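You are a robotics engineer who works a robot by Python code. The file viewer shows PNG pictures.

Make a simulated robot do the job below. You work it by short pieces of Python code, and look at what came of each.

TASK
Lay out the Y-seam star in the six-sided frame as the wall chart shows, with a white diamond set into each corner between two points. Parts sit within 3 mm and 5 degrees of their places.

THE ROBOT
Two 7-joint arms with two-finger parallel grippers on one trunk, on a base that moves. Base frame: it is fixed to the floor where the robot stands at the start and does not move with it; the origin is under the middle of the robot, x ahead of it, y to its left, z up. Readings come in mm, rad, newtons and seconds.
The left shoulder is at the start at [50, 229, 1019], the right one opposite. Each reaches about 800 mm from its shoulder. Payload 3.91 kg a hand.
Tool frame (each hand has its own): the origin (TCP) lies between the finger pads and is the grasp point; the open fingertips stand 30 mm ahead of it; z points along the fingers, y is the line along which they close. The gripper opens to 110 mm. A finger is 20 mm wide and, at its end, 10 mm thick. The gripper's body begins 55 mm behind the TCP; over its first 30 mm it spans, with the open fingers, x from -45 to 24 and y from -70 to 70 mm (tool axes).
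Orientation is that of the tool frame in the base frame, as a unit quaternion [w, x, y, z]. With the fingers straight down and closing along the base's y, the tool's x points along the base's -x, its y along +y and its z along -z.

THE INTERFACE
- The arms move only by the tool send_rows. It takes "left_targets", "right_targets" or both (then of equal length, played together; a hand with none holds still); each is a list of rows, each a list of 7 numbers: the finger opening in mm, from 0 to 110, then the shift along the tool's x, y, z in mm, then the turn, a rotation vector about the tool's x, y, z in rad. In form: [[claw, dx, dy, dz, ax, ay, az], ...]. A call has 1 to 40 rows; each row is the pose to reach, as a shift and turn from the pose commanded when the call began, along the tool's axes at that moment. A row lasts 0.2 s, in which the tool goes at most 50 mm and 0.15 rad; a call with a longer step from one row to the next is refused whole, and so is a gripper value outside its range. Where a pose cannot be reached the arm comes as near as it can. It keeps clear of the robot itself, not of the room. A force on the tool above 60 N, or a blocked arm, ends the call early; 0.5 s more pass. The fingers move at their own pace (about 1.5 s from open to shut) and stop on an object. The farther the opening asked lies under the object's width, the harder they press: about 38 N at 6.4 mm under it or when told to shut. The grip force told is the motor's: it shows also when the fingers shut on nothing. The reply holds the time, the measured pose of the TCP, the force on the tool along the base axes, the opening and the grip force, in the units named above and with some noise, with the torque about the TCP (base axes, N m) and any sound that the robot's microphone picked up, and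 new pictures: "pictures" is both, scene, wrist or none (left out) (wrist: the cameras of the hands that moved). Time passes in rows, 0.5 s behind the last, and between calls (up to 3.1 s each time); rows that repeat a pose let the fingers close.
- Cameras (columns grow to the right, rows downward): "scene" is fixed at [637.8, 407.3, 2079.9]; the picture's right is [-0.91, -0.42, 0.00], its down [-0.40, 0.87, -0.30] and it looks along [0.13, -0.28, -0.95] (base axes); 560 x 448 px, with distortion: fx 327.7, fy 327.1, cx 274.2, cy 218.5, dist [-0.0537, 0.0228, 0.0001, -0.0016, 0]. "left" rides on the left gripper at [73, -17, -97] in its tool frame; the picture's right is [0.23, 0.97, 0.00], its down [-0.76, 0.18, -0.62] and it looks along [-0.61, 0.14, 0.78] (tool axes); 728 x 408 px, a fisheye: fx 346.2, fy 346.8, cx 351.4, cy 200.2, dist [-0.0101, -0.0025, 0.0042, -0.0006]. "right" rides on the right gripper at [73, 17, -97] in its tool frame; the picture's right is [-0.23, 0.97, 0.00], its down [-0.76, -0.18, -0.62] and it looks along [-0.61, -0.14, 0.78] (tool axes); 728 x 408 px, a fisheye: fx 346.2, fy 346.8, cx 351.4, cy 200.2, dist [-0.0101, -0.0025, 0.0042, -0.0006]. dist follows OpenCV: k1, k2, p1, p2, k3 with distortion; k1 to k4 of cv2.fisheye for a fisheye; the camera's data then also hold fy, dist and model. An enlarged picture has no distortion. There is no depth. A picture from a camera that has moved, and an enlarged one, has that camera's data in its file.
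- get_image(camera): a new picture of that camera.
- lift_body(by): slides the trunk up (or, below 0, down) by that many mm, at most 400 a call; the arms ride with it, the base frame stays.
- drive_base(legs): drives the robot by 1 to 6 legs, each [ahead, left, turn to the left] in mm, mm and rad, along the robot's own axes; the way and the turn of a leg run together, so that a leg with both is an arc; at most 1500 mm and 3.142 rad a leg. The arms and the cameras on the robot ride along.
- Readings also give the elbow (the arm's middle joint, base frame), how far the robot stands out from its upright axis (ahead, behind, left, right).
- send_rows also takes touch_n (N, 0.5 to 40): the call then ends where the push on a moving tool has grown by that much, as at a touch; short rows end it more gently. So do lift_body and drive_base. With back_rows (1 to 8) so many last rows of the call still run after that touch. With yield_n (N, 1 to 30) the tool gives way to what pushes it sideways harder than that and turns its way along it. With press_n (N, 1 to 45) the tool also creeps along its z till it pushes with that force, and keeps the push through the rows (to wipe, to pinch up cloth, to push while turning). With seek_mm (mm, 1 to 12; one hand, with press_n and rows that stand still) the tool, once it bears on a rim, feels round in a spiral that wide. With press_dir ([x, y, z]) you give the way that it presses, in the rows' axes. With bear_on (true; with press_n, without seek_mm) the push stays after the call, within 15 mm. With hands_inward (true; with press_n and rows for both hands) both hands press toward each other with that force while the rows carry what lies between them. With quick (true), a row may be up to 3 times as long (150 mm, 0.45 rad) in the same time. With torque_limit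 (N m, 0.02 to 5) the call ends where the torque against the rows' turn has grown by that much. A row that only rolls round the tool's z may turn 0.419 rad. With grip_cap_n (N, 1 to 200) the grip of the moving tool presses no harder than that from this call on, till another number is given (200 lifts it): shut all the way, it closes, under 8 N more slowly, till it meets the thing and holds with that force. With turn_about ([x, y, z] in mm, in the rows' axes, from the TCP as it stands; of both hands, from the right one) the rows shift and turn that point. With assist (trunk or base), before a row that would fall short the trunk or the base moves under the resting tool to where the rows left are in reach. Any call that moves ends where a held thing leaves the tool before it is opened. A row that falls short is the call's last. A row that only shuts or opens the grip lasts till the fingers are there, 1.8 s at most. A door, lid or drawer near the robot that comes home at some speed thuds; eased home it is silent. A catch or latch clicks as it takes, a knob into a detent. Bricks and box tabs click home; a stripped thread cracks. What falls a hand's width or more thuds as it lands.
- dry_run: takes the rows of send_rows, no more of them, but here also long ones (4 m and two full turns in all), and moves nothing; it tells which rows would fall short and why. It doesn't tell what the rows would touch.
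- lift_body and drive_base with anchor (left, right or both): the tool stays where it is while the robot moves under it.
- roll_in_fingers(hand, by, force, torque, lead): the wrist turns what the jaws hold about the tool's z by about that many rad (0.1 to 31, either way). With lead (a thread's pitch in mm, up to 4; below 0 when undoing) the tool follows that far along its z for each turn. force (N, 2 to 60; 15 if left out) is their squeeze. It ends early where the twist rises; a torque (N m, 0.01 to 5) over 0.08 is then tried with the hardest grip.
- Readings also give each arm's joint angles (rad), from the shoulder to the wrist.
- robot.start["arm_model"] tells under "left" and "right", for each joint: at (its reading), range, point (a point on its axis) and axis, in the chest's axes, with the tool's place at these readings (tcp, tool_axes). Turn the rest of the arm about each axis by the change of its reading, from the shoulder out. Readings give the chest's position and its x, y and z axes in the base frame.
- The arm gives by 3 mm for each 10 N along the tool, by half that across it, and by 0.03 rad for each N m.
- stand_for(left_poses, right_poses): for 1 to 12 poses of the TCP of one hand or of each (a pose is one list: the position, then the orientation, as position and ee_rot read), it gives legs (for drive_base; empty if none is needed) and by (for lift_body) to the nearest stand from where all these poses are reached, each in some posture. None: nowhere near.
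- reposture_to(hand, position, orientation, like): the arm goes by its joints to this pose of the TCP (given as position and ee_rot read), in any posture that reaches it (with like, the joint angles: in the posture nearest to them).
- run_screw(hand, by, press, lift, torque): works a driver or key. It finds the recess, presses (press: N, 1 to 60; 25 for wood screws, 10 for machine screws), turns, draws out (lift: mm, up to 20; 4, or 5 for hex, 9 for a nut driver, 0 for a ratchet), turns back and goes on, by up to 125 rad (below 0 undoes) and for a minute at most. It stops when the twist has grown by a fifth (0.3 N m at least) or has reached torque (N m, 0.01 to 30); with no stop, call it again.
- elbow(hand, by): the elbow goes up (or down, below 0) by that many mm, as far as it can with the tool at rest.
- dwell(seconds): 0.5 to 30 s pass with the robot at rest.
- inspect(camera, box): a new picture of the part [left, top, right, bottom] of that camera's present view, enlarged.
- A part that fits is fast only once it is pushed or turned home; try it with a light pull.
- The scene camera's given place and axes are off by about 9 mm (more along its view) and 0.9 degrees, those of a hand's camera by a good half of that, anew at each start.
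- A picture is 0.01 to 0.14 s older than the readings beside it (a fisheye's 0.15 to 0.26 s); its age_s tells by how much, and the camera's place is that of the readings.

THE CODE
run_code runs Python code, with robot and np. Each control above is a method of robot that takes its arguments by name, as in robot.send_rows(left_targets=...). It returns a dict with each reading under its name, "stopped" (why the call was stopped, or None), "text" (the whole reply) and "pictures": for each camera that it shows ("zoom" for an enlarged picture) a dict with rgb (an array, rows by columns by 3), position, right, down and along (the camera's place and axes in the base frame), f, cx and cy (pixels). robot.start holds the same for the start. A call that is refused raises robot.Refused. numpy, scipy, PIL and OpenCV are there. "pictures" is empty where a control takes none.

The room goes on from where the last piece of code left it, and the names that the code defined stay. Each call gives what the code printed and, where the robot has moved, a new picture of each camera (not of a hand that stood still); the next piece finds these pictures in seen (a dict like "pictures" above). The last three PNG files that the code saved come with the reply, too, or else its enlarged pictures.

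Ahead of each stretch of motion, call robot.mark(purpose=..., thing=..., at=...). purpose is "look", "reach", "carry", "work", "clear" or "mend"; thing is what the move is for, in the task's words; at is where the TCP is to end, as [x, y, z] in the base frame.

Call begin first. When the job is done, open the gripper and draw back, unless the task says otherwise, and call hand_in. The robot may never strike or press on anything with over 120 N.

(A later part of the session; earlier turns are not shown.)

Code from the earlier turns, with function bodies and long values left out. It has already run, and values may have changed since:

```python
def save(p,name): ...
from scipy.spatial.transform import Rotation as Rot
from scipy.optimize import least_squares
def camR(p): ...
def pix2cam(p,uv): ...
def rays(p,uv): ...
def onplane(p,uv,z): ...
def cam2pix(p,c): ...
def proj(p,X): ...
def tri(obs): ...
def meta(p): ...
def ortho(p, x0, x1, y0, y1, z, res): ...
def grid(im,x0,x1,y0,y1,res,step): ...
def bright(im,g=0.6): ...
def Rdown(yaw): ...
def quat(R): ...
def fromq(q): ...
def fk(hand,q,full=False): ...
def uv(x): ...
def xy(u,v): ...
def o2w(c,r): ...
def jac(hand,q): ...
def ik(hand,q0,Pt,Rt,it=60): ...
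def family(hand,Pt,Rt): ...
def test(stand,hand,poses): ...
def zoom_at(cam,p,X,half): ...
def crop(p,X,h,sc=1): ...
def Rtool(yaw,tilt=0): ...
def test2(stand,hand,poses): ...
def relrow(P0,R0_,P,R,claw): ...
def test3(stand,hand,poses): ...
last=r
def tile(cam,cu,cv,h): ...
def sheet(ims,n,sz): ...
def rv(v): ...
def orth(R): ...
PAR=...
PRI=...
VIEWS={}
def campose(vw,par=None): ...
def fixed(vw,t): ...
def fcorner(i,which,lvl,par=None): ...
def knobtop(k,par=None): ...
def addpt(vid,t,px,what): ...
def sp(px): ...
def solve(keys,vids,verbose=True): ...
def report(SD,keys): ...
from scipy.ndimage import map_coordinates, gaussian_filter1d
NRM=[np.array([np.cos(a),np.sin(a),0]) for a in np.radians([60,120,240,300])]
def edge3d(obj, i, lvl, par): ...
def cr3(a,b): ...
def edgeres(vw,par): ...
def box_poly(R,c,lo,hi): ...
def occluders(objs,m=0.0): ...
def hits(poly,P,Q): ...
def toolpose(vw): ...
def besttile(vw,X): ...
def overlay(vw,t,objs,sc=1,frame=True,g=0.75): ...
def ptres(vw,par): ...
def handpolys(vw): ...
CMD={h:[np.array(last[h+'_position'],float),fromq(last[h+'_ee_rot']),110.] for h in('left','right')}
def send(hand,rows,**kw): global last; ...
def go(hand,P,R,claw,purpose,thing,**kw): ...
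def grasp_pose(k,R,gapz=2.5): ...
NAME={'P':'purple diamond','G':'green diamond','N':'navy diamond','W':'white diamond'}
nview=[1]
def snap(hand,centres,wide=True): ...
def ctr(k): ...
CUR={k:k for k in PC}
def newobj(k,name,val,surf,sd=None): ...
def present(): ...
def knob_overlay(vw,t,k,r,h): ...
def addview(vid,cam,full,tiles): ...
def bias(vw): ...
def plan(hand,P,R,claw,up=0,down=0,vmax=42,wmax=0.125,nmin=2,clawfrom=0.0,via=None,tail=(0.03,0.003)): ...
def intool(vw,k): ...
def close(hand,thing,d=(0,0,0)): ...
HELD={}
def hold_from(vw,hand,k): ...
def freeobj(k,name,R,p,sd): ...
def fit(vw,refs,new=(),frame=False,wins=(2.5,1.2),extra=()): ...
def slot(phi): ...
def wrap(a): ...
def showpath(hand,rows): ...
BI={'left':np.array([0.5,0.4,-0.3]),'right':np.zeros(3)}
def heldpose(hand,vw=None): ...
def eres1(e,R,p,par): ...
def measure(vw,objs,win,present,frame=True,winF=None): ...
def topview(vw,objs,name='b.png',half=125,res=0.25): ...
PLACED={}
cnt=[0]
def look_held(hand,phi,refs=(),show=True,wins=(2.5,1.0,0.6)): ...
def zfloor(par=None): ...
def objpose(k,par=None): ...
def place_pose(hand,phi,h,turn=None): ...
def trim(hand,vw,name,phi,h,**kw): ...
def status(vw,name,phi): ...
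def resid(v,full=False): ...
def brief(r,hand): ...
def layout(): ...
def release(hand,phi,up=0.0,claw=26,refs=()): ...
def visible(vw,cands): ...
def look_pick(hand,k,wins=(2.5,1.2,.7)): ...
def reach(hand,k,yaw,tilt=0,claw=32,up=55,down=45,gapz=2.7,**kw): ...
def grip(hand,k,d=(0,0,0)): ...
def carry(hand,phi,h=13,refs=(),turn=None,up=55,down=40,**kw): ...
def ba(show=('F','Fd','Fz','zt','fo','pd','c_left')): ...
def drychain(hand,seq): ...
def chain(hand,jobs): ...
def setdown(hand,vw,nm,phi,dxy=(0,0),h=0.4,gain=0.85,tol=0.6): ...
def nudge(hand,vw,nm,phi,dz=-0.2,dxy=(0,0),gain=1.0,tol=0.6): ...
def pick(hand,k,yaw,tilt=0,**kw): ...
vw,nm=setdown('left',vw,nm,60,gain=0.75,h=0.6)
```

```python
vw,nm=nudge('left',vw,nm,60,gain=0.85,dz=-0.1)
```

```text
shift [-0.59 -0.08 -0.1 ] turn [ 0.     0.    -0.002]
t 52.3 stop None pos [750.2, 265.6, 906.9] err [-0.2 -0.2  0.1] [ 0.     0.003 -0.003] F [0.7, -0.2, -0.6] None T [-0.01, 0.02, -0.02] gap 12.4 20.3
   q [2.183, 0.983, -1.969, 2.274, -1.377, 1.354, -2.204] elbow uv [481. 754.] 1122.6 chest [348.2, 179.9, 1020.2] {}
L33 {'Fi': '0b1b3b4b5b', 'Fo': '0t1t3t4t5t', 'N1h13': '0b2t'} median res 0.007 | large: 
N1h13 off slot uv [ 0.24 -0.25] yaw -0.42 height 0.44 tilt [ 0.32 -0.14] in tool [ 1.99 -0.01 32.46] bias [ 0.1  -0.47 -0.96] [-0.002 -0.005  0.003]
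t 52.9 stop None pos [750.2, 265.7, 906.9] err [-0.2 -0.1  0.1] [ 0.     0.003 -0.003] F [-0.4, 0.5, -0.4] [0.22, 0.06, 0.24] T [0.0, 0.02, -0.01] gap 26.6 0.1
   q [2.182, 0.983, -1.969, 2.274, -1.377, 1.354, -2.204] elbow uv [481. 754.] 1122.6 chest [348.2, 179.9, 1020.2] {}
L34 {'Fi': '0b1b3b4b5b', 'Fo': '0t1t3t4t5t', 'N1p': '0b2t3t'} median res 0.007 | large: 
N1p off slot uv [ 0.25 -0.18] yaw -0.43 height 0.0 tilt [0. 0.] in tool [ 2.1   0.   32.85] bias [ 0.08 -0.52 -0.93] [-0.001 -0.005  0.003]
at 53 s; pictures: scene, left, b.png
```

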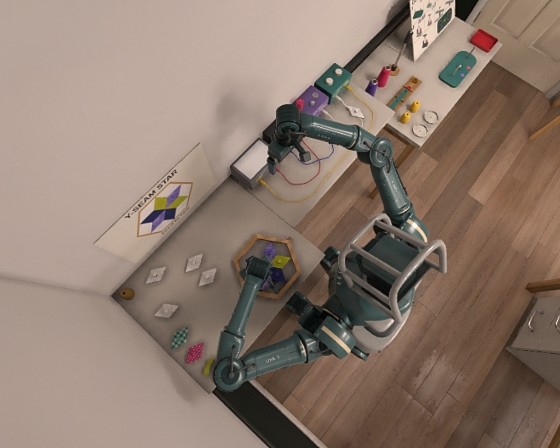

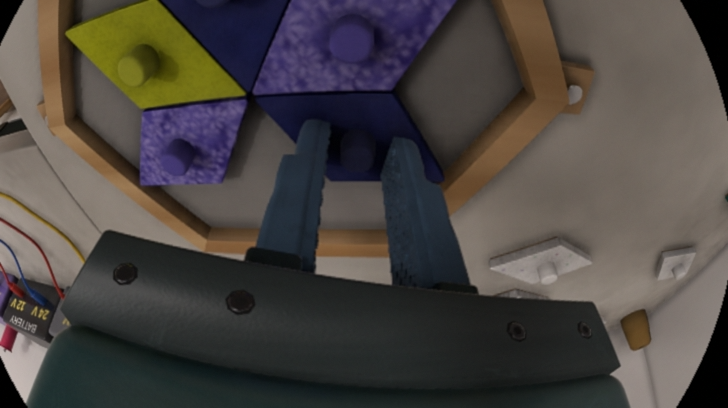

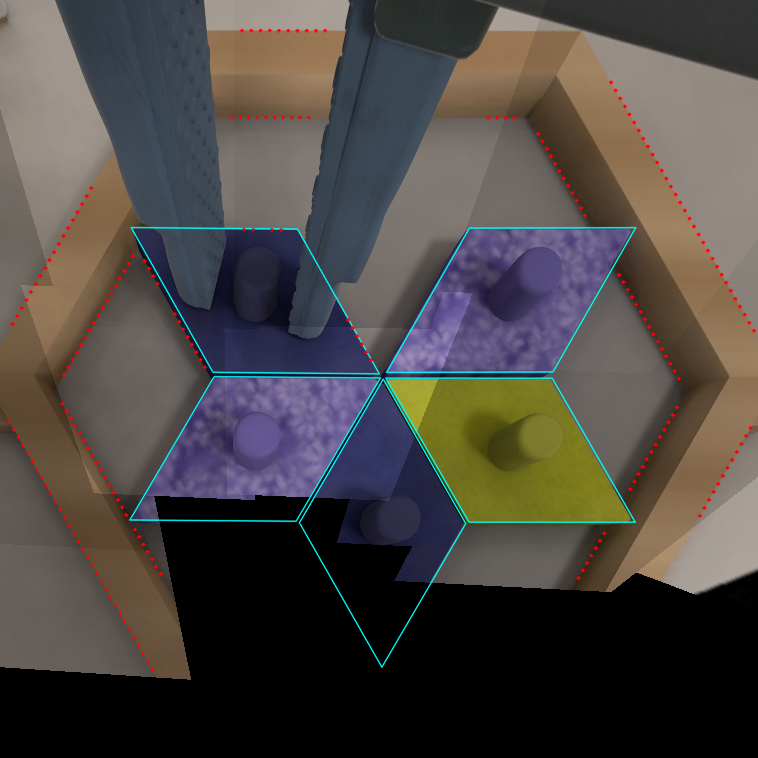

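```python
chain('left',[('G2',87,8,0)])
vw=pick('left','G2',87,8,gapz=2.0)
vw,nm=carry('left',0,h=12)
```

```text
G2 place yaw 4 rows 2 - 7
every row is in reach
[(641, 473, 917), (637, 485, 939), (630, 507, 947), (623, 529, 950), (616, 551, 951), (608, 574, 952), (601, 596, 952), (594, 618, 952), (587, 640, 951), (580, 662, 950), (573, 685, 948), (566, 707, 947), (559, 729, 944), (552, 751, 942), (545, 773, 937), (538, 796, 930), (533, 810, 912), (533, 811, 902), (533, 811, 901), (533, 811, 901)]
t 57.0 stop None pos [744.8, 620.4, 900.4] err [-1.1  0.  -0.6] [-0.002 -0.001  0.001] F [-1.0, 0.4, -0.6] None T [-0.01, -0.02, 0.01] gap 32.4 0.0
   q [1.761, 1.902, -1.477, 2.039, -1.646, 1.85, -1.531] elbow uv [243. 802.] 1007.9 chest [347.2, 179.6, 1020.2] {}
L35 {'G2': '0t1t2b3t'} median res 0.024 | large: 
plate top centre in tool [ 1.105  0.511 33.667] bias [ 0.152  0.303 -1.196]
grasp offset [-0.008  0.511  0.398] stands out [536.0, 295.0, 580.0, 342.0]
t 58.4 stop None pos [744.9, 620.6, 900.1] err [-1.   0.2 -0.9] [-0.002 -0.001  0.001] F [-0.5, 0.1, -0.3] [-0.04, -0.01, -0.18] T [0.01, 0.04, 0.01] gap 12.4 18.4
   q [1.763, 1.902, -1.478, 2.039, -1.646, 1.85, -1.531] elbow uv [245. 801.] 1007.0 chest [347.3, 179.7, 1020.1] {}
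L36 {'G2g': '1t2b'} median res 0.004 | large: 
moved [-0.483  0.937  0.004] in tool [ 0.793  0.108 33.041] bias [ 1.077 -0.578 -0.544] [ 0.002  0.    -0.003]
turn -82.7
[(533, 810, 911), (538, 796, 935), (549, 765, 945), (560, 734, 949), (570, 702, 952), (581, 671, 953), (592, 640, 954), (603, 609, 955), (613, 578, 955), (624, 546, 954), (635, 515, 953), (646, 484, 951), (656, 453, 946), (664, 432, 931), (664, 431, 921), (664, 431, 919), (664, 431, 919), (664, 431, 919)]
t 62.2 stop None pos [759.6, 219.8, 920.3] err [-1.   0.8  1.3] [-0.     0.003 -0.003] F [0.4, 0.5, -0.1] None T [-0.01, 0.0, 0.0] gap 12.4 18.6
   q [1.684, 0.791, -1.384, 2.129, -1.497, 1.731, -1.738] elbow uv [556. 711.] 1046.5 chest [347.2, 180.1, 1019.2] {}
L37 {'Fi': '0b1b2b3b4b5b', 'Fo': '0t1t4t5t', 'G2h14': '1t2b'} median res 0.010 | large: 
G2h14 off slot uv [-0.22  0.26] yaw -0.13 height 12.46 tilt [ 0.05 -0.06] in tool [ 0.85  0.13 33.03] bias [ 0.58 -0.17 -1.28] [-0.001 -0.002  0.003]
at 62 s; pictures: scene, left, a.png, b.png
```

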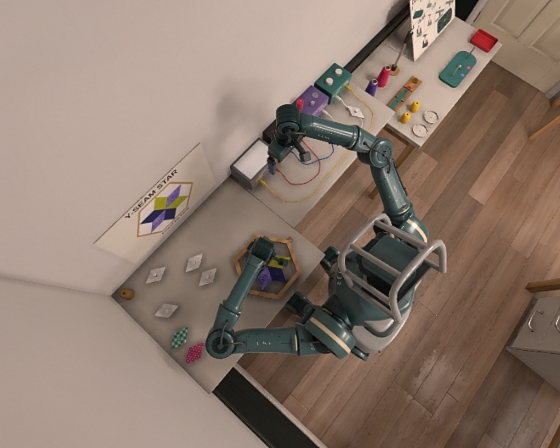

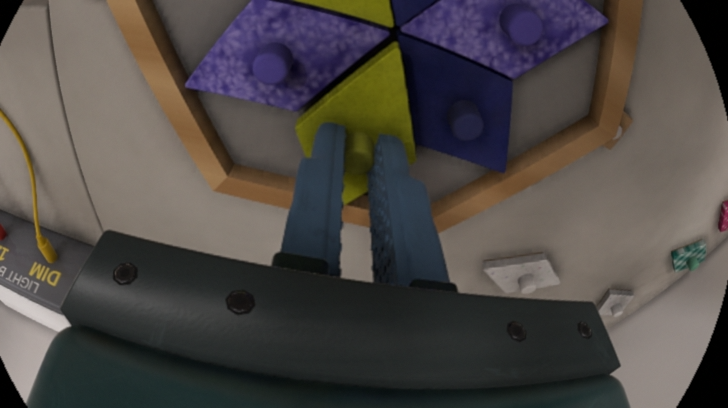

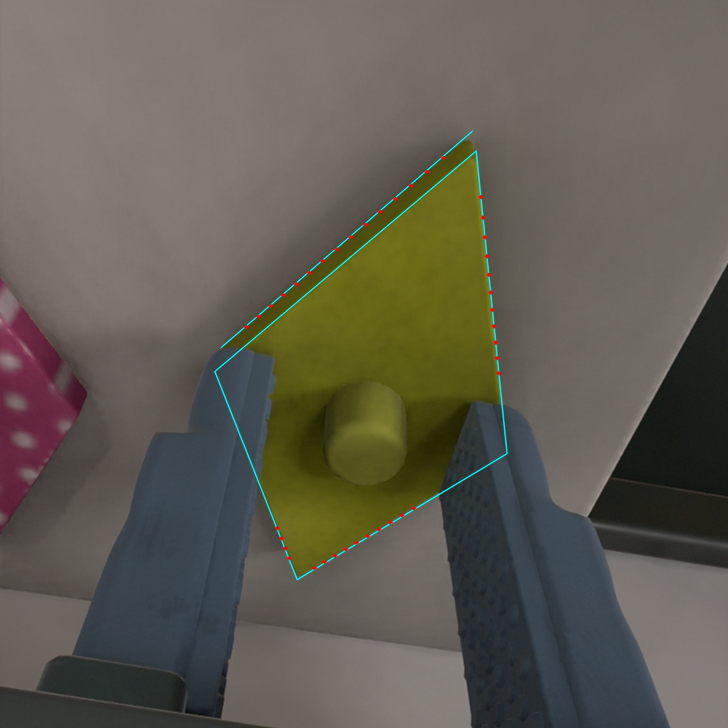

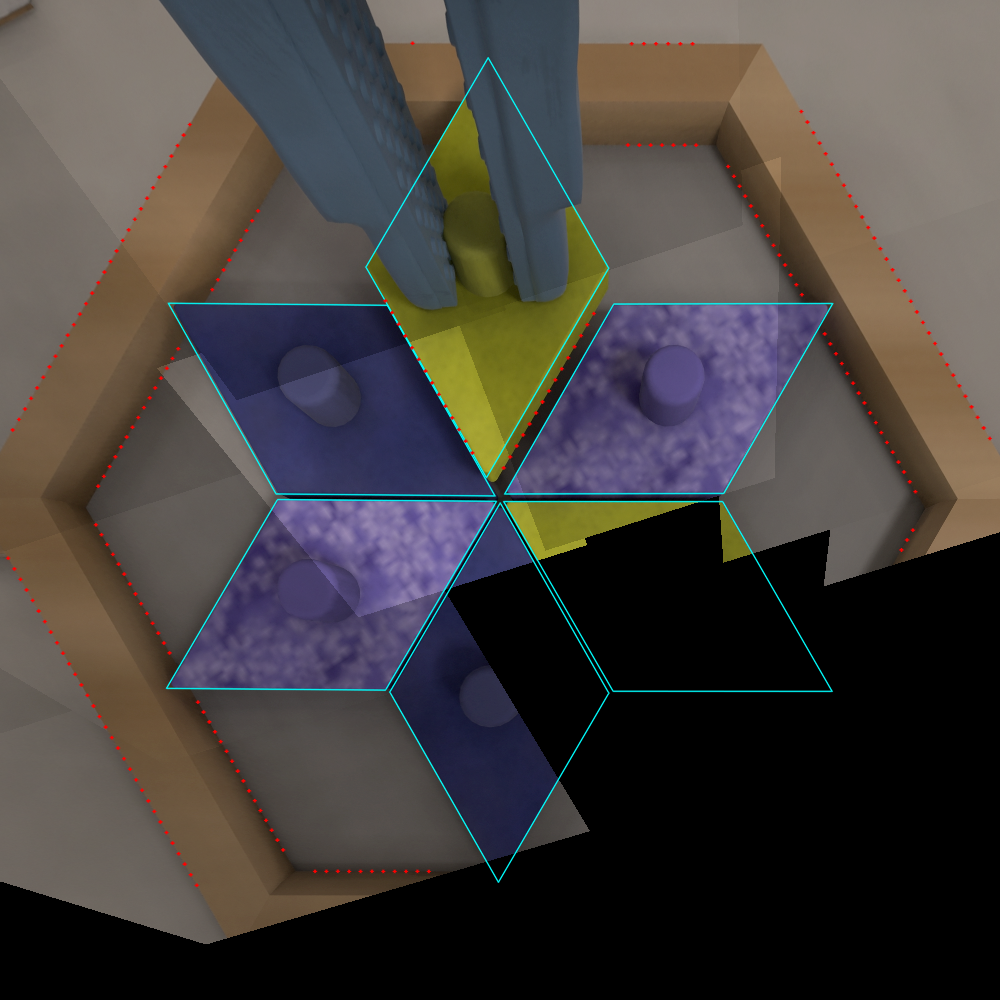

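```python
vw,nm=setdown('left',vw,nm,0,dxy=xy(0.05,-0.2),gain=0.7,h=0.6)
```

```text
shift [  0.08  -0.37 -11.86] turn [0.    0.    0.002]
t 63.3 stop None pos [760.2, 219.4, 907.4] err [-0.5  0.8  0.3] [-0.     0.003 -0.004] F [0.7, 0.3, -0.7] None T [-0.03, -0.01, 0.0] gap 12.4 17.9
   q [1.66, 0.794, -1.398, 2.142, -1.527, 1.714, -1.737] elbow uv [553. 712.] 1043.2 chest [347.2, 180.1, 1019.2] {}
L38 {'Fi': '0b1b2b3b4b5b', 'Fo': '0t1t4t5t', 'G2h15': '1t'} median res 0.005 | large: 
G2h15 off slot uv [-0.08  0.37] yaw -0.07 height 0.73 tilt [ 0.1  -0.11] in tool [ 0.86  0.14 33.03] bias [ 0.47 -0.55 -1.41] [-0.001 -0.003  0.004]
t 63.9 stop None pos [761.1, 218.2, 906.6] err [ 0.4 -0.4 -0.5] [ 0.002  0.002 -0.004] F [0.4, 0.5, 0.2] [-0.27, -0.01, -0.32] T [0.0, 0.01, 0.02] gap 26.4 0.0
   q [1.66, 0.791, -1.4, 2.138, -1.527, 1.714, -1.737] elbow uv [556. 714.] 1045.7 chest [347.2, 180.1, 1019.2] {}
L39 {'Fi': '0b1b2b3b4b5b', 'Fo': '0t1t4t5t', 'G2p': '0t1t'} median res 0.004 | large: 
G2p off slot uv [-0.16  0.26] yaw -0.07 height 0.0 tilt [0. 0.] in tool [ 1.6   0.74 33.26] bias [ 0.06  0.23 -1.  ] [-0.001 -0.002  0.004]
at 64 s; pictures: scene, left, b.png
```

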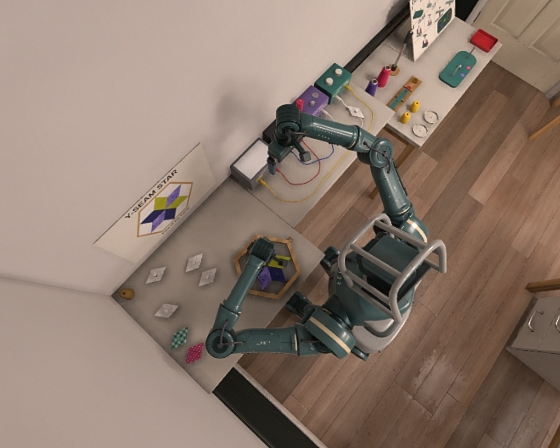

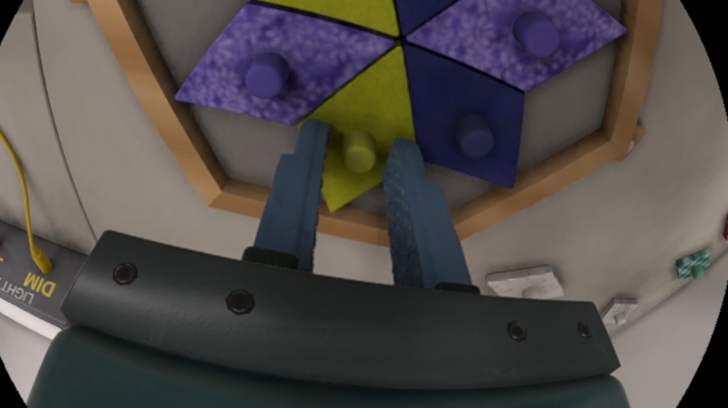

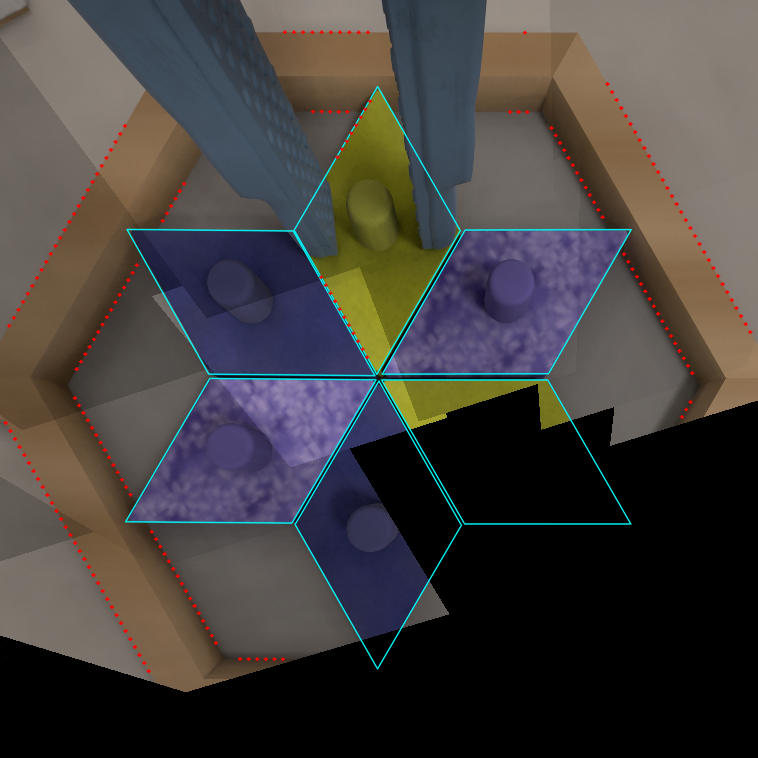

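```python
def gaps(phi,pose):
    R=rv([0,0,pose[2]]); a=PAR['pd'][0]; C=np.array([(2*a,0,0),(0,a/np.cos(np.pi/6),0),(-2*a,0,0),(0,-a/np.cos(np.pi/6),0)])@R.T+[pose[0],pose[1],0]
    E=[edge3d('Fi',i,0,PAR) for i in range(6)]+[edge3d(CUR[k],i,0,PAR) for k,f in PLACED.items() if f!=phi for i in range(4)]; out=[]
    for i in range(4):
        mid=(C[i]+C[(i+1)%4])/2; n=R@NRM[i]
        for A,B,m,_,_ in E:
            t=(mid-A)[:2]@(B-A)[:2]/np.sum((B-A)[:2]**2)
            if m@n<-.99 and abs((mid-A)[:2]@m[:2])<5 and 0<t<1: out+=[(C[i]-A)[:2]@m[:2],(C[(i+1)%4]-A)[:2]@m[:2]]
    return np.array(out)
def bestfit(phi):
    s=slot(phi); r=least_squares(lambda x:gaps(phi,s+x)-1.1,np.zeros(3),x_scale=[1,1,.02])
    print('corner',phi,'best offset uv',uv(r.x).round(2),np.degrees(r.x[2]).round(2),'gaps',gaps(phi,s+r.x).round(2)); return r.x[:2]
for phi in(30,90,150,210,270,330): bestfit(phi)
chain('left',[('W3',15,0,210),('W4',28,-12,150),('W1',22,16,30),('W2',65,0,90)])
```

```text
corner 30 best offset uv [ 0.18 -0.03] -0.15 gaps [0.8  1.07 1.01 0.94 1.   0.86 1.05 0.91]
corner 90 best offset uv [ 0.12 -0.15] -0.21 gaps [1.13 1.26 1.12 1.33 1.29 1.1  1.32 1.12]
corner 150 best offset uv [ 0.02 -0.03] -0.1 gaps [1.1  1.17 0.96 1.19 1.18 1.09 1.12 1.03]
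corner 210 best offset uv [-0.14 -0.04] -0.04 gaps [1.   0.9  0.89 1.03 0.96 0.93 0.98 0.95]
corner 270 best offset uv [ 0.06 -0.04] 0.09 gaps [1.12 0.98 1.03 1.04 1.01 1.09 0.99 1.07]
corner 330 best offset uv [0.33 0.36] 0.23 gaps [1.02 1.31 0.81 0.8  1.06 1.28 0.7  0.91]
W3 place yaw 43 rows 2 - 7
W4 place yaw -1 rows 8 - 13
W1 place yaw 58 rows 14 - 19
W2 place yaw 2 rows 20 - 25
every row is in reach
at 64 s; pictures: scene
```

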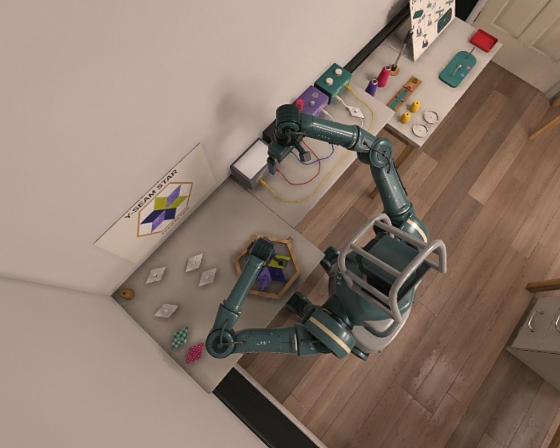

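```python
BI['left']=np.array([0.55,0.0,-1.0])
vw=pick('left','W3',15)
vw,nm=carry('left',210,h=12)
```

```text
[(664, 431, 916), (671, 438, 941), (696, 462, 951), (722, 488, 952), (748, 514, 951), (774, 540, 948), (800, 566, 943), (824, 590, 932), (835, 601, 911), (835, 601, 902), (835, 601, 901), (835, 601, 900)]
t 67.0 stop None pos [971.4, 330.5, 900.0] err [-2.5 -1.5 -0.4] [-0.002  0.002 -0.   ] F [0.4, -0.3, -0.2] None T [0.04, 0.04, 0.02] gap 31.5 0.0
   q [1.63, 0.777, -1.435, 1.234, -1.588, 1.751, -2.435] elbow uv [559. 708.] 1037.5 chest [347.0, 180.4, 1018.9] {}
L40 {'W2': '2b3t', 'W3': '0b1b2t3t'} median res 0.052 | large: W3.0b:-0.31,-0.29 W3.2t:-0.48,-0.45
plate top centre in tool [-0.16  -0.745 32.161] bias [ 0.624 -0.892 -0.457]
grasp offset [-0.16  -0.745 -0.539] stands out [606.0, 295.0, 495.0, 342.0]
Traceback (most recent call last):
  File "code54", line 3, in <module>
    vw=pick('left','W3',15)
  File "code48", line 7, in pick
    assert last['stopped'] is None and sum(x<0.3 for x in res)>=3 and abs(d[0])<2.5 and abs(d[1])<2 and -1.2<d[2]<3.5,'check before gripping'
           ^^^^^^^^^^^^^^^^^^^^^^^^^^^^^^^^^^^^^^^^^^^^^^^^^^^^^^^^^^^^^^^^^^^^^^^^^^^^^^^^^^^^^^^^^^^^^^^^^^^^^^^^^^
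AssertionError: check before gripping
at 67 s; pictures: scene, left, a.png
```

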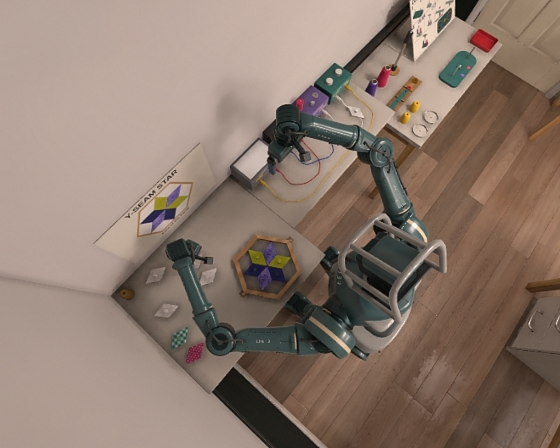

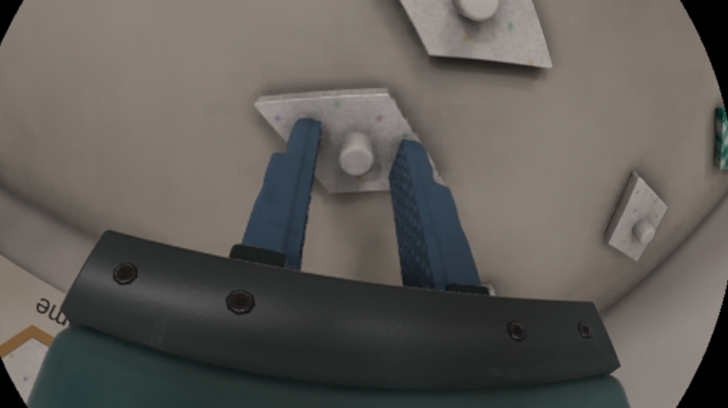

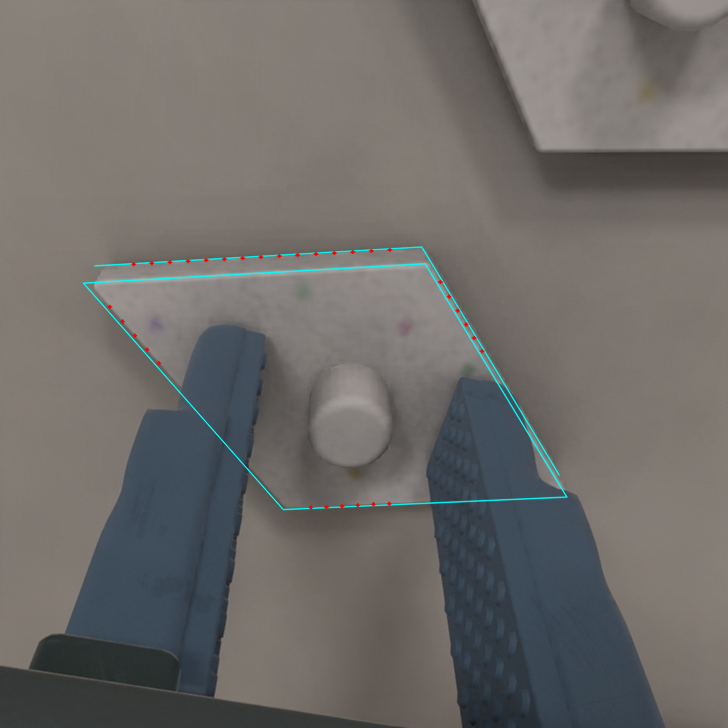

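```python
_edge3d=edge3d
def edge3d(obj,i,lvl,par):
    if lvl==2:
        A,B,n,up,r=_edge3d(obj,i,1,par); s=-0.06*n-0.25*up; return A+s,B+s,n,up,0.0
    return _edge3d(obj,i,lvl,par)
def eres1(e,R,p,par):
    A,B,n,up,r=edge3d(e['obj'],e['i'],e['lvl'],par); o=n+up*(1 if e['lvl']==1 else -1); A=A-r*o; B=B-r*o
    m=cr3(e['d']@R.T,B-A); m/=np.linalg.norm(m,axis=1)[:,None]; m*=np.sign(m@o)[:,None]
    if e['obj']=='Fi' and e['lvl']==1: return np.minimum(m@(p-A+par['Fc'][0]*n),m@(p-A+par['Fc'][1]*up))
    return m@(p-A)-r
def measure(vw,objs,win,present,frame=True,winF=None):
    R,p=campose(vw); O=occluders(present,0.2); O.update(handpolys(vw)); out=[]; todo=[]
    for k,i in [(k,i) for k in objs for i in range(4)]+([(k,i) for k in('Fi','Fo') for i in range(6)] if frame else []):
        A,B,n,up,r=edge3d(k,i,1,PAR); fac=n@(p-A); sep=7.2*fac/np.hypot(fac,up@(p-A))
        if fac<=0: todo.append((k,i,1,win))
        elif k[0]!='W': todo.append((k,i,0,win))
        elif sep<1.8: todo.append((k,i,2,win))
        elif win>sep*.6: todo.append((k,i,2,win))
        else: todo+=[(k,i,0,win),(k,i,2,win)]
    for k,i,lvl,wn in todo:
        isF=k in('Fi','Fo')
        A,B,n,up,r=edge3d(k,i,lvl,PAR); L=np.linalg.norm(B-A); e=(B-A)/L
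        mg=16 if k=='Fo' else 4
        ss=np.arange(mg,L-mg,0.5); X=A+ss[:,None]*e
        m=np.cross(A-p,e); m/=np.linalg.norm(m); o=n+up*(1 if lvl==1 else -1); m*=np.sign(m@o)
        X=X-r*o+r*m; vis=np.ones(len(X),bool)
        for nm_,poly in O.items():
            if nm_==k or (isF and nm_=='F%d'%i): continue
            for sh in((0,) if lvl else (0,wn+.3)): vis&=~hits(poly,X+sh*m,p[None])
        tj=besttile(vw,X); vis&=tj>=0
        if vis.sum()<20: continue
        oo=np.arange(-wn-1.5,wn+1.5001,0.04); prof=np.zeros((len(X),len(oo),3)); pxmm=[]
        for j in set(tj[vis]):
            sel=vis&(tj==j); t=vw['tiles'][j]; px=cam2pix(t,((X[sel,None]+oo[None,:,None]*m).reshape(-1,3)-p)@R)
            pxmm.append(np.linalg.norm(px[25]-px[0]))
            for c in range(3): prof[sel,:,c]=map_coordinates(t['rgb'][...,c].astype(np.float32),[px[:,1],px[:,0]],order=1,mode='nearest').reshape(-1,len(oo))
        pxmm=np.mean(pxmm); sg=max(0.8/pxmm,0.07)/0.04; pts=[]
        for c0 in range(0,len(X)-5,6):
            if not vis[c0:c0+6].all(): continue
            pr=prof[c0:c0+6].mean(0)
            if isF: f=pr[:,0]-1.25*pr[:,2]
            elif k[0]=='W': f=pr[:,2]*.6+pr[:,1]*.4
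            elif k[0]=='G': f=pr[:,1]-1.1*pr[:,2]
            elif k[0]=='P': f=pr[:,2]-0.9*pr[:,1]
            else: f=pr[:,2]*1.0-pr[:,0]*1.0
            g=-gaussian_filter1d(f,sg,order=1); inw=np.abs(oo)<=wn
            j=np.argmax(np.where(inw,g*np.exp(-.5*(oo/(1.3*wn))**2),-1e9))
            while 0<j<len(g)-1 and max(g[j-1],g[j+1])>g[j]: j+=1 if g[j+1]>g[j-1] else -1
            if not inw[j] or g[j]*sg*2.5<2.0: continue
            pts.append((ss[c0:c0+6].mean(),oo[j]+0.02*(g[j-1]-g[j+1])/(g[j-1]-2*g[j]+g[j+1]-1e-12)))
        if len(pts)<3: continue
        pts=np.array(pts); tol=max(0.1,0.45/pxmm); best=None
        for a in range(len(pts)):
            for b in range(a+2,len(pts)):
                sl=(pts[b,1]-pts[a,1])/(pts[b,0]-pts[a,0]); inl=np.abs(pts[a,1]+sl*(pts[:,0]-pts[a,0])-pts[:,1])<tol
                if best is None or inl.sum()>best.sum(): best=inl
        if best.sum()<max(3,0.5*len(pts)): continue
        q=pts[best]; co=np.polyfit(q[:,0],q[:,1],1); s2=q[:,0].mean()+np.array([-1,1])*q[:,0].std()
        Y=A-r*o+r*m+s2[:,None]*e+np.polyval(co,s2)[:,None]*m; d=(Y-p)@R; d/=np.linalg.norm(d,axis=1)[:,None]
        Yall=A-r*o+r*m+q[:,:1]*e+q[:,1:]*m
        s_=np.hypot(0.1,0.35/pxmm)*(1.5 if len(q)<6 else 1)*(1.5 if lvl==2 else 1)
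        out.append(dict(obj=k,i=i,lvl=lvl,d=d,s=0.6 if (k=='Fo' and lvl==0) else s_,all=(Yall-p)@R,n=len(q)))
    names=set(objs)|({'Fi','Fo'} if frame else set())
    vw['obs']=[e for e in vw['obs'] if e['obj'] not in names]+out
def resid(v,full=False):
    vw=VIEWS[v]; R,p=campose(vw); E=[(e,eres1(e,R,p,PAR)) for e in vw['obs']]; c={}
    for e,_ in E: c[e['obj']]=c.get(e['obj'],'')+'%d%s'%(e['i'],'btc'[e['lvl']])
    print(v,c,'median res %.3f'%np.median([np.abs(x) for _,x in E]),'| large:',' '.join('%s.%d%s:%+.2f,%+.2f'%(e['obj'],e['i'],'btc'[e['lvl']],*x) for e,x in E if full or np.abs(x).max()>.15))
vw=VIEWS['L40']; PAR['v_L40']=np.zeros(6); fit(vw,['W3','W2','W4'],wins=(2.5,1.2,.7)); resid('L40',True); print(intool(vw,'W3'))
def scene_check():
    nview[0]+=1; full=robot.get_image(camera='scene')['pictures']['scene']
    vs=addview('S%d'%nview[0],'scene',full,[robot.inspect(camera='scene',box=[220,229,312,303])['pictures']['zoom']])
    names=[CUR[k] for k in PLACED]; measure(vs,names,1.2,present(),frame=True); resid(vs['id']); topview(vs,names,res=.3); return vs
vs=scene_check()
```

```text
L40 {'W3': '0c1b1c2t3t', 'W2': '2b2c3t', 'W4': '0t2c3t'} median res 0.036 | large: W3.1c:+0.16,+0.20
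L40 {'W3': '0c1b1c2t3t', 'W2': '2b2c3t', 'W4': '0t2c3t'} median res 0.036 | large: W3.0c:+0.03,+0.04 W3.1b:+0.02,+0.04 W3.1c:+0.16,+0.20 W3.2t:+0.02,+0.04 W3.3t:+0.06,-0.02 W2.2b:-0.07,-0.03 W2.2c:+0.13,+0.11 W2.3t:+0.01,-0.06 W4.0t:+0.01,+0.00 W4.2c:+0.03,+0.03 W4.3t:+0.11,+0.09
[ 0.    -0.162 32.159]
S41 {'P1p': '1t2t', 'G1p': '1b2t3t', 'N2p': '0t1t3b', 'P2p': '0b1t2t3b', 'N1p': '0b2t3t', 'G2p': '0b2t3t', 'Fi': '0b1t2t3b4b5b', 'Fo': '0t1b2b3t4t5t'} median res 0.221 | large: P1p.1t:-0.32,-0.34 P1p.2t:+0.19,+0.21 G1p.1b:-0.34,-0.41 G1p.3t:+0.50,+0.47 N2p.1t:+0.93,+0.71 N2p.3b:-0.35,-0.31 P2p.0b:-0.57,-0.45 P2p.1t:-0.11,-0.19 P2p.2t:+0.15,+0.21 P2p.3b:+0.20,+0.18 N1p.0b:-0.64,-0.60 N1p.2t:+0.62,+0.49 N1p.3t:+0.31,+0.32 G2p.0b:+0.34,+0.33 G2p.2t:+0.14,+0.23 Fi.0b:+0.14,+0.21 Fi.1t:+0.15,+0.12 Fi.2t:-0.17,-0.20 Fi.3b:-0.41,-0.35 Fi.4b:+0.08,+0.16 Fo.1b:-1.04,-1.03 Fo.2b:-0.66,-0.55 Fo.3t:-0.13,-0.26 Fo.4t:-0.34,-0.42 Fo.5t:-0.15,-0.17
at 67 s; pictures: b.png
```

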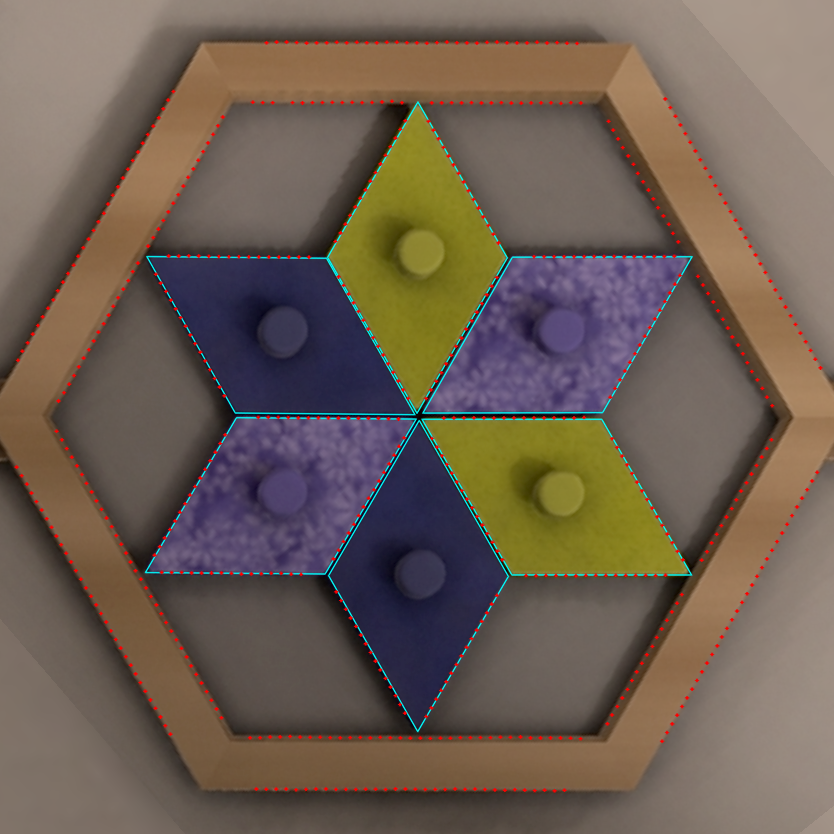

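```python
del VIEWS[vs['id']]
vw=grip('left','W3')
vw,nm=carry('left',210,h=12)
print('gaps',gaps(210,PAR[nm][:3]).round(2))
```

```text
t 68.4 stop None pos [972.1, 332.4, 900.0] err [-1.8  0.4 -0.4] [-0.002  0.002 -0.   ] F [-0.5, -0.7, 0.5] [-0.2, 0.29, 0.23] T [-0.02, -0.01, -0.04] gap 12.8 18.2
   q [1.628, 0.778, -1.435, 1.236, -1.588, 1.751, -2.435] elbow uv [559. 708.] 1037.5 chest [347.0, 180.5, 1018.9] {}
L42 {'W2': '2b2c3t', 'W4': '0t2c3t', 'W3g': '0c1b1c2t'} median res 0.034 | large: W2.2c:+0.13,+0.18
moved [-0.159 -0.78  -0.004] in tool [-0.757 -0.035 32.107] bias [ 1.419  0.648 -0.461] [ 0.002 -0.002 -0.   ]
turn 28.5
[(835, 601, 910), (823, 592, 935), (792, 570, 946), (760, 546, 950), (728, 522, 953), (696, 499, 954), (664, 475, 954), (632, 451, 953), (600, 428, 951), (568, 404, 946), (549, 390, 930), (548, 390, 920), (548, 390, 918), (548, 390, 918), (548, 390, 918)]
t 71.5 stop None pos [635.4, 212.8, 917.7] err [-2.1 -0.4 -0.4] [-0.002 -0.     0.001] F [0.2, -0.4, -0.2] None T [0.02, -0.02, -0.01] gap 12.8 18.4
   q [1.833, 0.693, -1.447, 2.386, -1.222, 1.618, -0.682] elbow uv [565. 691.] 1086.6 chest [347.9, 180.0, 1019.9] {}
L43 {'Fi': '1b2t4b', 'Fo': '1t2t3b4t', 'W3h16': '0c1b1c2t'} median res 0.042 | large: W3h16.0c:+0.09,+0.36 W3h16.1b:-0.21,+0.09 W3h16.1c:-0.06,+0.23
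W3h16 off slot uv [-0.85 -1.03] yaw 0.45 height 13.33 tilt [-0.14  0.16] in tool [-0.37  0.31 31.75] bias [ 1.18  0.71 -1.98] [ 0.004 -0.     0.001]
gaps [-0.09  0.33 -0.35  0.08  1.37  1.72  1.99  2.59]
at 72 s; pictures: scene, left, b.png
```

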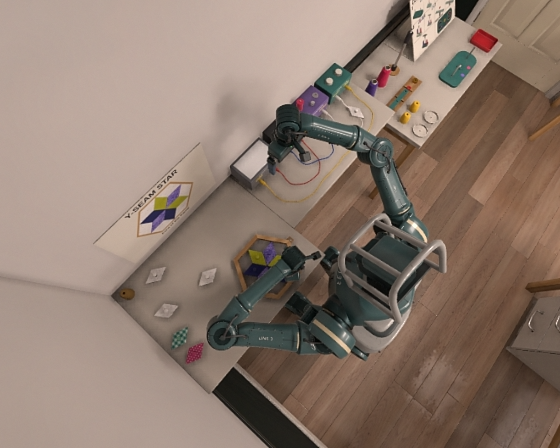

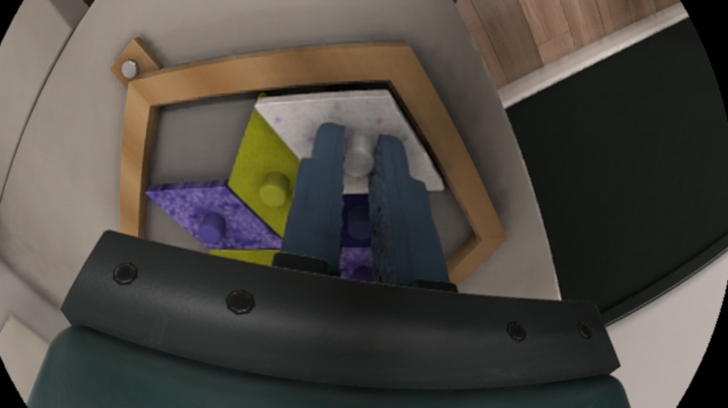

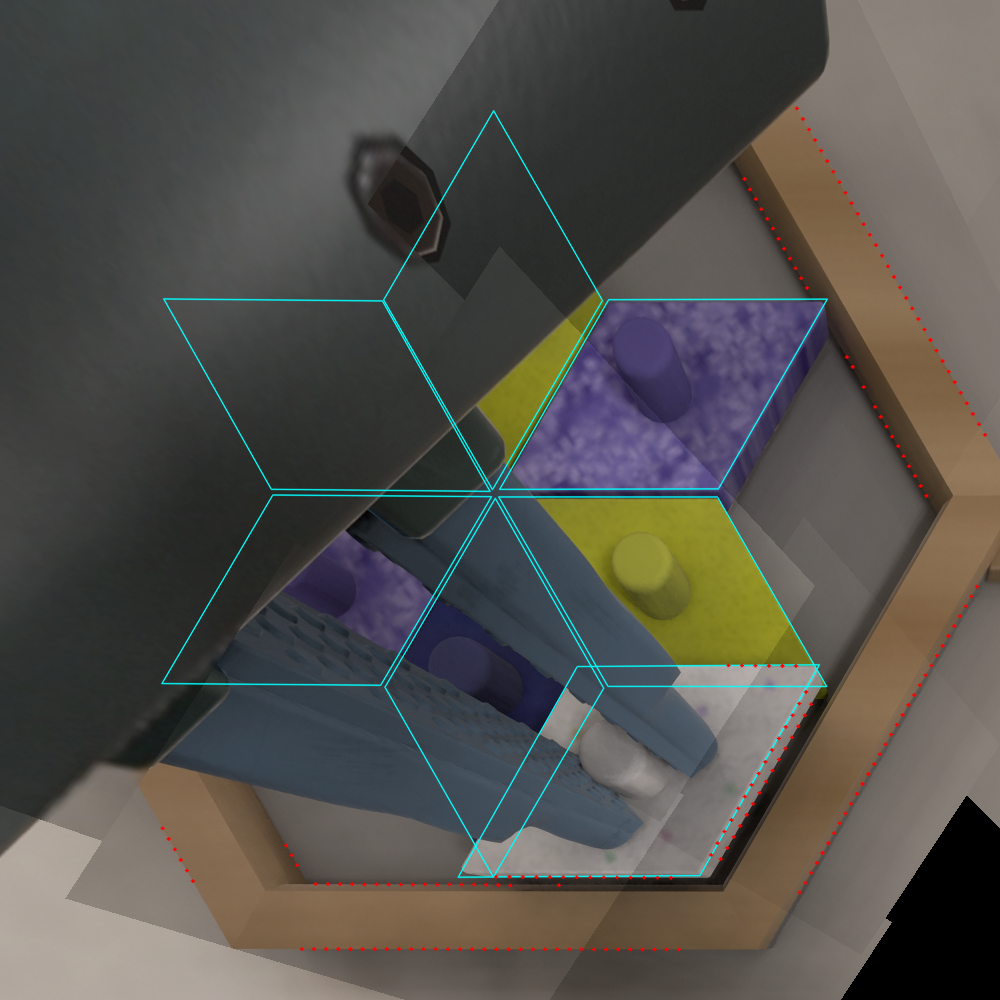

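```python
def fit_piece(vw,name,wins=(0.9,0.5)):
    for win in wins:
        measure(vw,[name],win,present(),frame=False); R,p=campose(vw); keep=[]
        for e in vw['obs']:
            if e['obj']==name and e['lvl']==2:
                A,B,n,up,r=edge3d(name,e['i'],1,PAR); fac=n@(p-A); sep=7.2*fac/np.hypot(fac,up@(p-A))
                if sep<1.8:
                    e0=dict(e,lvl=0)
                    if np.abs(eres1(e0,R,p,PAR)).sum()<np.abs(eres1(e,R,p,PAR)).sum(): e=e0
            keep.append(e)
        vw['obs']=keep; solve([name],[vw['id']],verbose=False)
def look_held(hand,phi,refs=(),show=True,wins=(2.5,1.0,0.6)):
    k=HELD[hand][0]; cnt[0]+=1; name=k+'h%d'%cnt[0]
    vw=snap(hand,[(heldpose(hand)[1],55)]); vw['tiles']+=[tile(hand,c,40,60) for c in(110,620)]+[tile(hand,c,150,60) for c in(90,640)]
    PRI['v_'+vw['id']]=(np.zeros(6),np.array([.002]*3+[1.5]*3))
    freeobj(k,name,*heldpose(hand,vw),[2,2,.05,1,.01,.01])
    for win in wins:
        measure(vw,list(refs),win,present(),frame=True); solve(['v_'+vw['id']],[vw['id']],verbose=False)
    freeobj(k,name,*heldpose(hand,vw),[.5,.5,.02,.2,.004,.004]); fit_piece(vw,name)
    resid(vw['id']); status(vw,name,phi); hold_from(vw,hand,k); print('gaps',gaps(phi,PAR[name][:3]).round(2))
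    if show: topview(vw,[name]+[CUR[j] for j in PLACED])
    return vw,name
CUR['W3']='W3g'; hold_from(VIEWS['L42'],'left','W3')
freeobj('W3',nm,*heldpose('left',vw),[.5,.5,.02,.2,.004,.004]); fit_piece(vw,nm); resid(vw['id'],True); status(vw,nm,210); hold_from(vw,'left','W3')
print('gaps',gaps(210,PAR[nm][:3]).round(2))
save(overlay(vw,vw['tiles'][0],[nm],frame=False),'a.png')
```

```text
L43 {'Fi': '1b2t4b', 'Fo': '1t2t3b4t', 'W3h16': '0c1b1c2t'} median res 0.020 | large: Fi.1b:+0.01,+0.00 Fi.2t:+0.12,-0.01 Fi.4b:+0.01,+0.01 Fo.1t:-0.00,-0.00 Fo.2t:+0.06,+0.03 Fo.3b:+0.09,+0.10 Fo.4t:+0.02,-0.02 W3h16.0c:+0.01,+0.05 W3h16.1b:-0.06,-0.02 W3h16.1c:+0.07,+0.12 W3h16.2t:+0.00,+0.03
W3h16 off slot uv [-0.32 -1.01] yaw -0.1 height 13.02 tilt [-0.09  0.02] in tool [-0.77 -0.06 32.07] bias [ 1.18  0.71 -1.98] [ 0.004 -0.     0.001]
gaps [ 0.83  0.74  0.07 -0.02  1.22  1.06  1.83  1.91]
at 72 s; pictures: a.png
```

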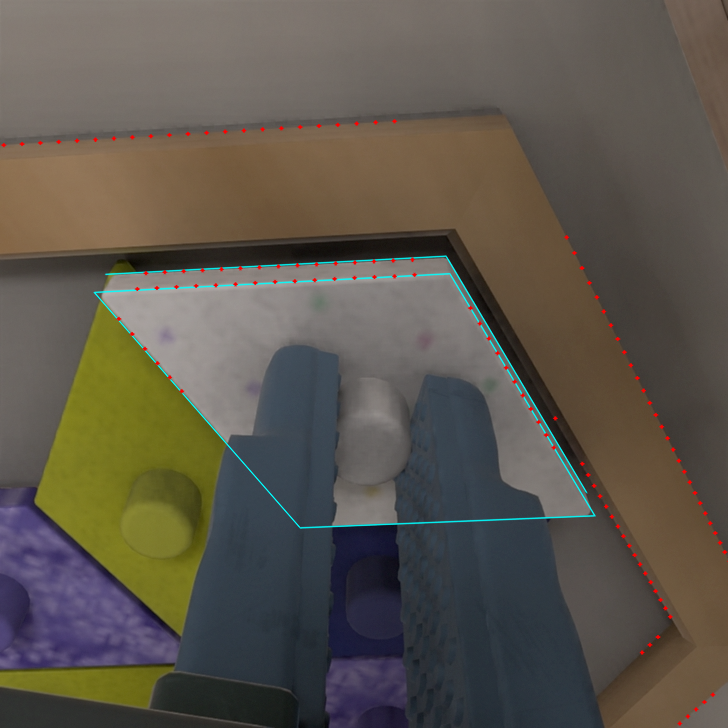

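```python
def trim(hand,vw,name,phi,h,dxy=(0,0),gain=1.0,level=False,tail=(0.03,0.003),nmin=2):
    R,p=objpose(name); s=slot(phi); dy=wrap(s[2]-PAR[name][2])
    dR=Rot.from_rotvec([0,0,dy*0.6 if abs(dy)>0.004 else 0])
    dp=np.array([s[0]+dxy[0],s[1]+dxy[1],zfloor()+h])-p; dp[:2]*=gain
    Rt,pt=toolpose(vw); dp=dp+dR.apply(pt-p)-(pt-p); print('shift uv',uv(dp).round(2),dp[2].round(2),'turn',dR.as_rotvec())
    return go(hand,CMD[hand][0]+dp,dR*CMD[hand][1],0,'carry',NAME[name[0]],vmax=25,tail=tail,nmin=nmin,down=-dp[2]*0.8 if dp[2]<-5 else 0)
_release=release
def release(hand,phi,up=0.0,claw=26,refs=()):
    k=HELD[hand][0]; P,Q,_=CMD[hand]; robot.mark(purpose='clear',thing=NAME[k[0]],at=[float(a) for a in P+[0,0,up]])
    send(hand,[relrow(P,Q,P+[0,0,up],Q,claw)])
    vw=snap(hand,[(ctr(CUR[k]),55)]); vw['tiles']+=[tile(hand,c,40,60) for c in(110,620)]+[tile(hand,c,150,60) for c in(90,640)]
    PRI['v_'+vw['id']]=(np.zeros(6),np.array([.002]*3+[1.5]*3))
    newobj(k,k+'p',PAR[CUR[k]][:3],'floor',[.5,.5,.02]); PLACED[k]=phi; del HELD[hand]
    for win in(2.5,1,.6):
        measure(vw,list(refs),win,present(),frame=True); solve(['v_'+vw['id']],[vw['id']],verbose=False)
    fit_piece(vw,k+'p',(.6,.4))
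    resid(vw['id']); status(vw,k+'p',phi); topview(vw,[CUR[j] for j in PLACED],res=0.33)
    return vw
vw,nm=setdown('left',vw,nm,210,dxy=bestfit(210),gain=0.7,h=0.5,tol=0.9)
```

```text
corner 210 best offset uv [-0.14 -0.04] -0.04 gaps [1.   0.9  0.89 1.03 0.96 0.93 0.98 0.95]
shift uv [0.13 0.68] -12.52 turn [0. 0. 0.]
t 72.6 stop None pos [636.8, 213.3, 905.5] err [-1.1 -0.5 -0. ] [-0.004 -0.001  0.001] F [-0.4, 0.1, 0.9] None T [0.03, -0.01, -0.01] gap 12.8 18.6
   q [1.805, 0.695, -1.47, 2.4, -1.265, 1.604, -0.679] elbow uv [567. 690.] 1081.1 chest [347.9, 179.9, 1019.9] {}
L44 {'Fi': '1b3t4b', 'Fo': '2t3b4t', 'W3h17': '0c1c2t'} median res 0.030 | large: Fi.3t:+2.09,+2.03
W3h17 off slot uv [-0.01 -0.52] yaw -0.05 height 0.15 tilt [-0.07  0.02] in tool [-0.7  -0.11 32.05] bias [ 0.99  0.88 -1.61] [ 0.003 -0.001  0.001]
gaps [1.11 1.06 0.63 0.58 0.88 0.76 1.25 1.36]
t 73.2 stop None pos [636.8, 213.3, 905.4] err [-1.1 -0.5 -0.1] [-0.004 -0.001  0.001] F [1.2, -0.6, -0.2] [-0.3, 0.29, 0.23] T [0.01, -0.01, 0.0] gap 26.6 0.2
   q [1.805, 0.695, -1.47, 2.4, -1.265, 1.604, -0.679] elbow uv [567. 690.] 1081.1 chest [347.9, 180.0, 1019.8] {}
L45 {'Fi': '2t3t4b', 'Fo': '2t4t'} median res 0.132 | large: Fi.2t:+0.28,+0.25 Fi.4b:-0.13,-0.16
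W3p off slot uv [-0.01 -0.52] yaw -0.05 height 0.0 tilt [0. 0.] in tool [-1.73  0.7  29.54] bias [1.56 1.99 1.04] [ 0.006 -0.     0.002]
at 73 s; pictures: scene, left, b.png
```

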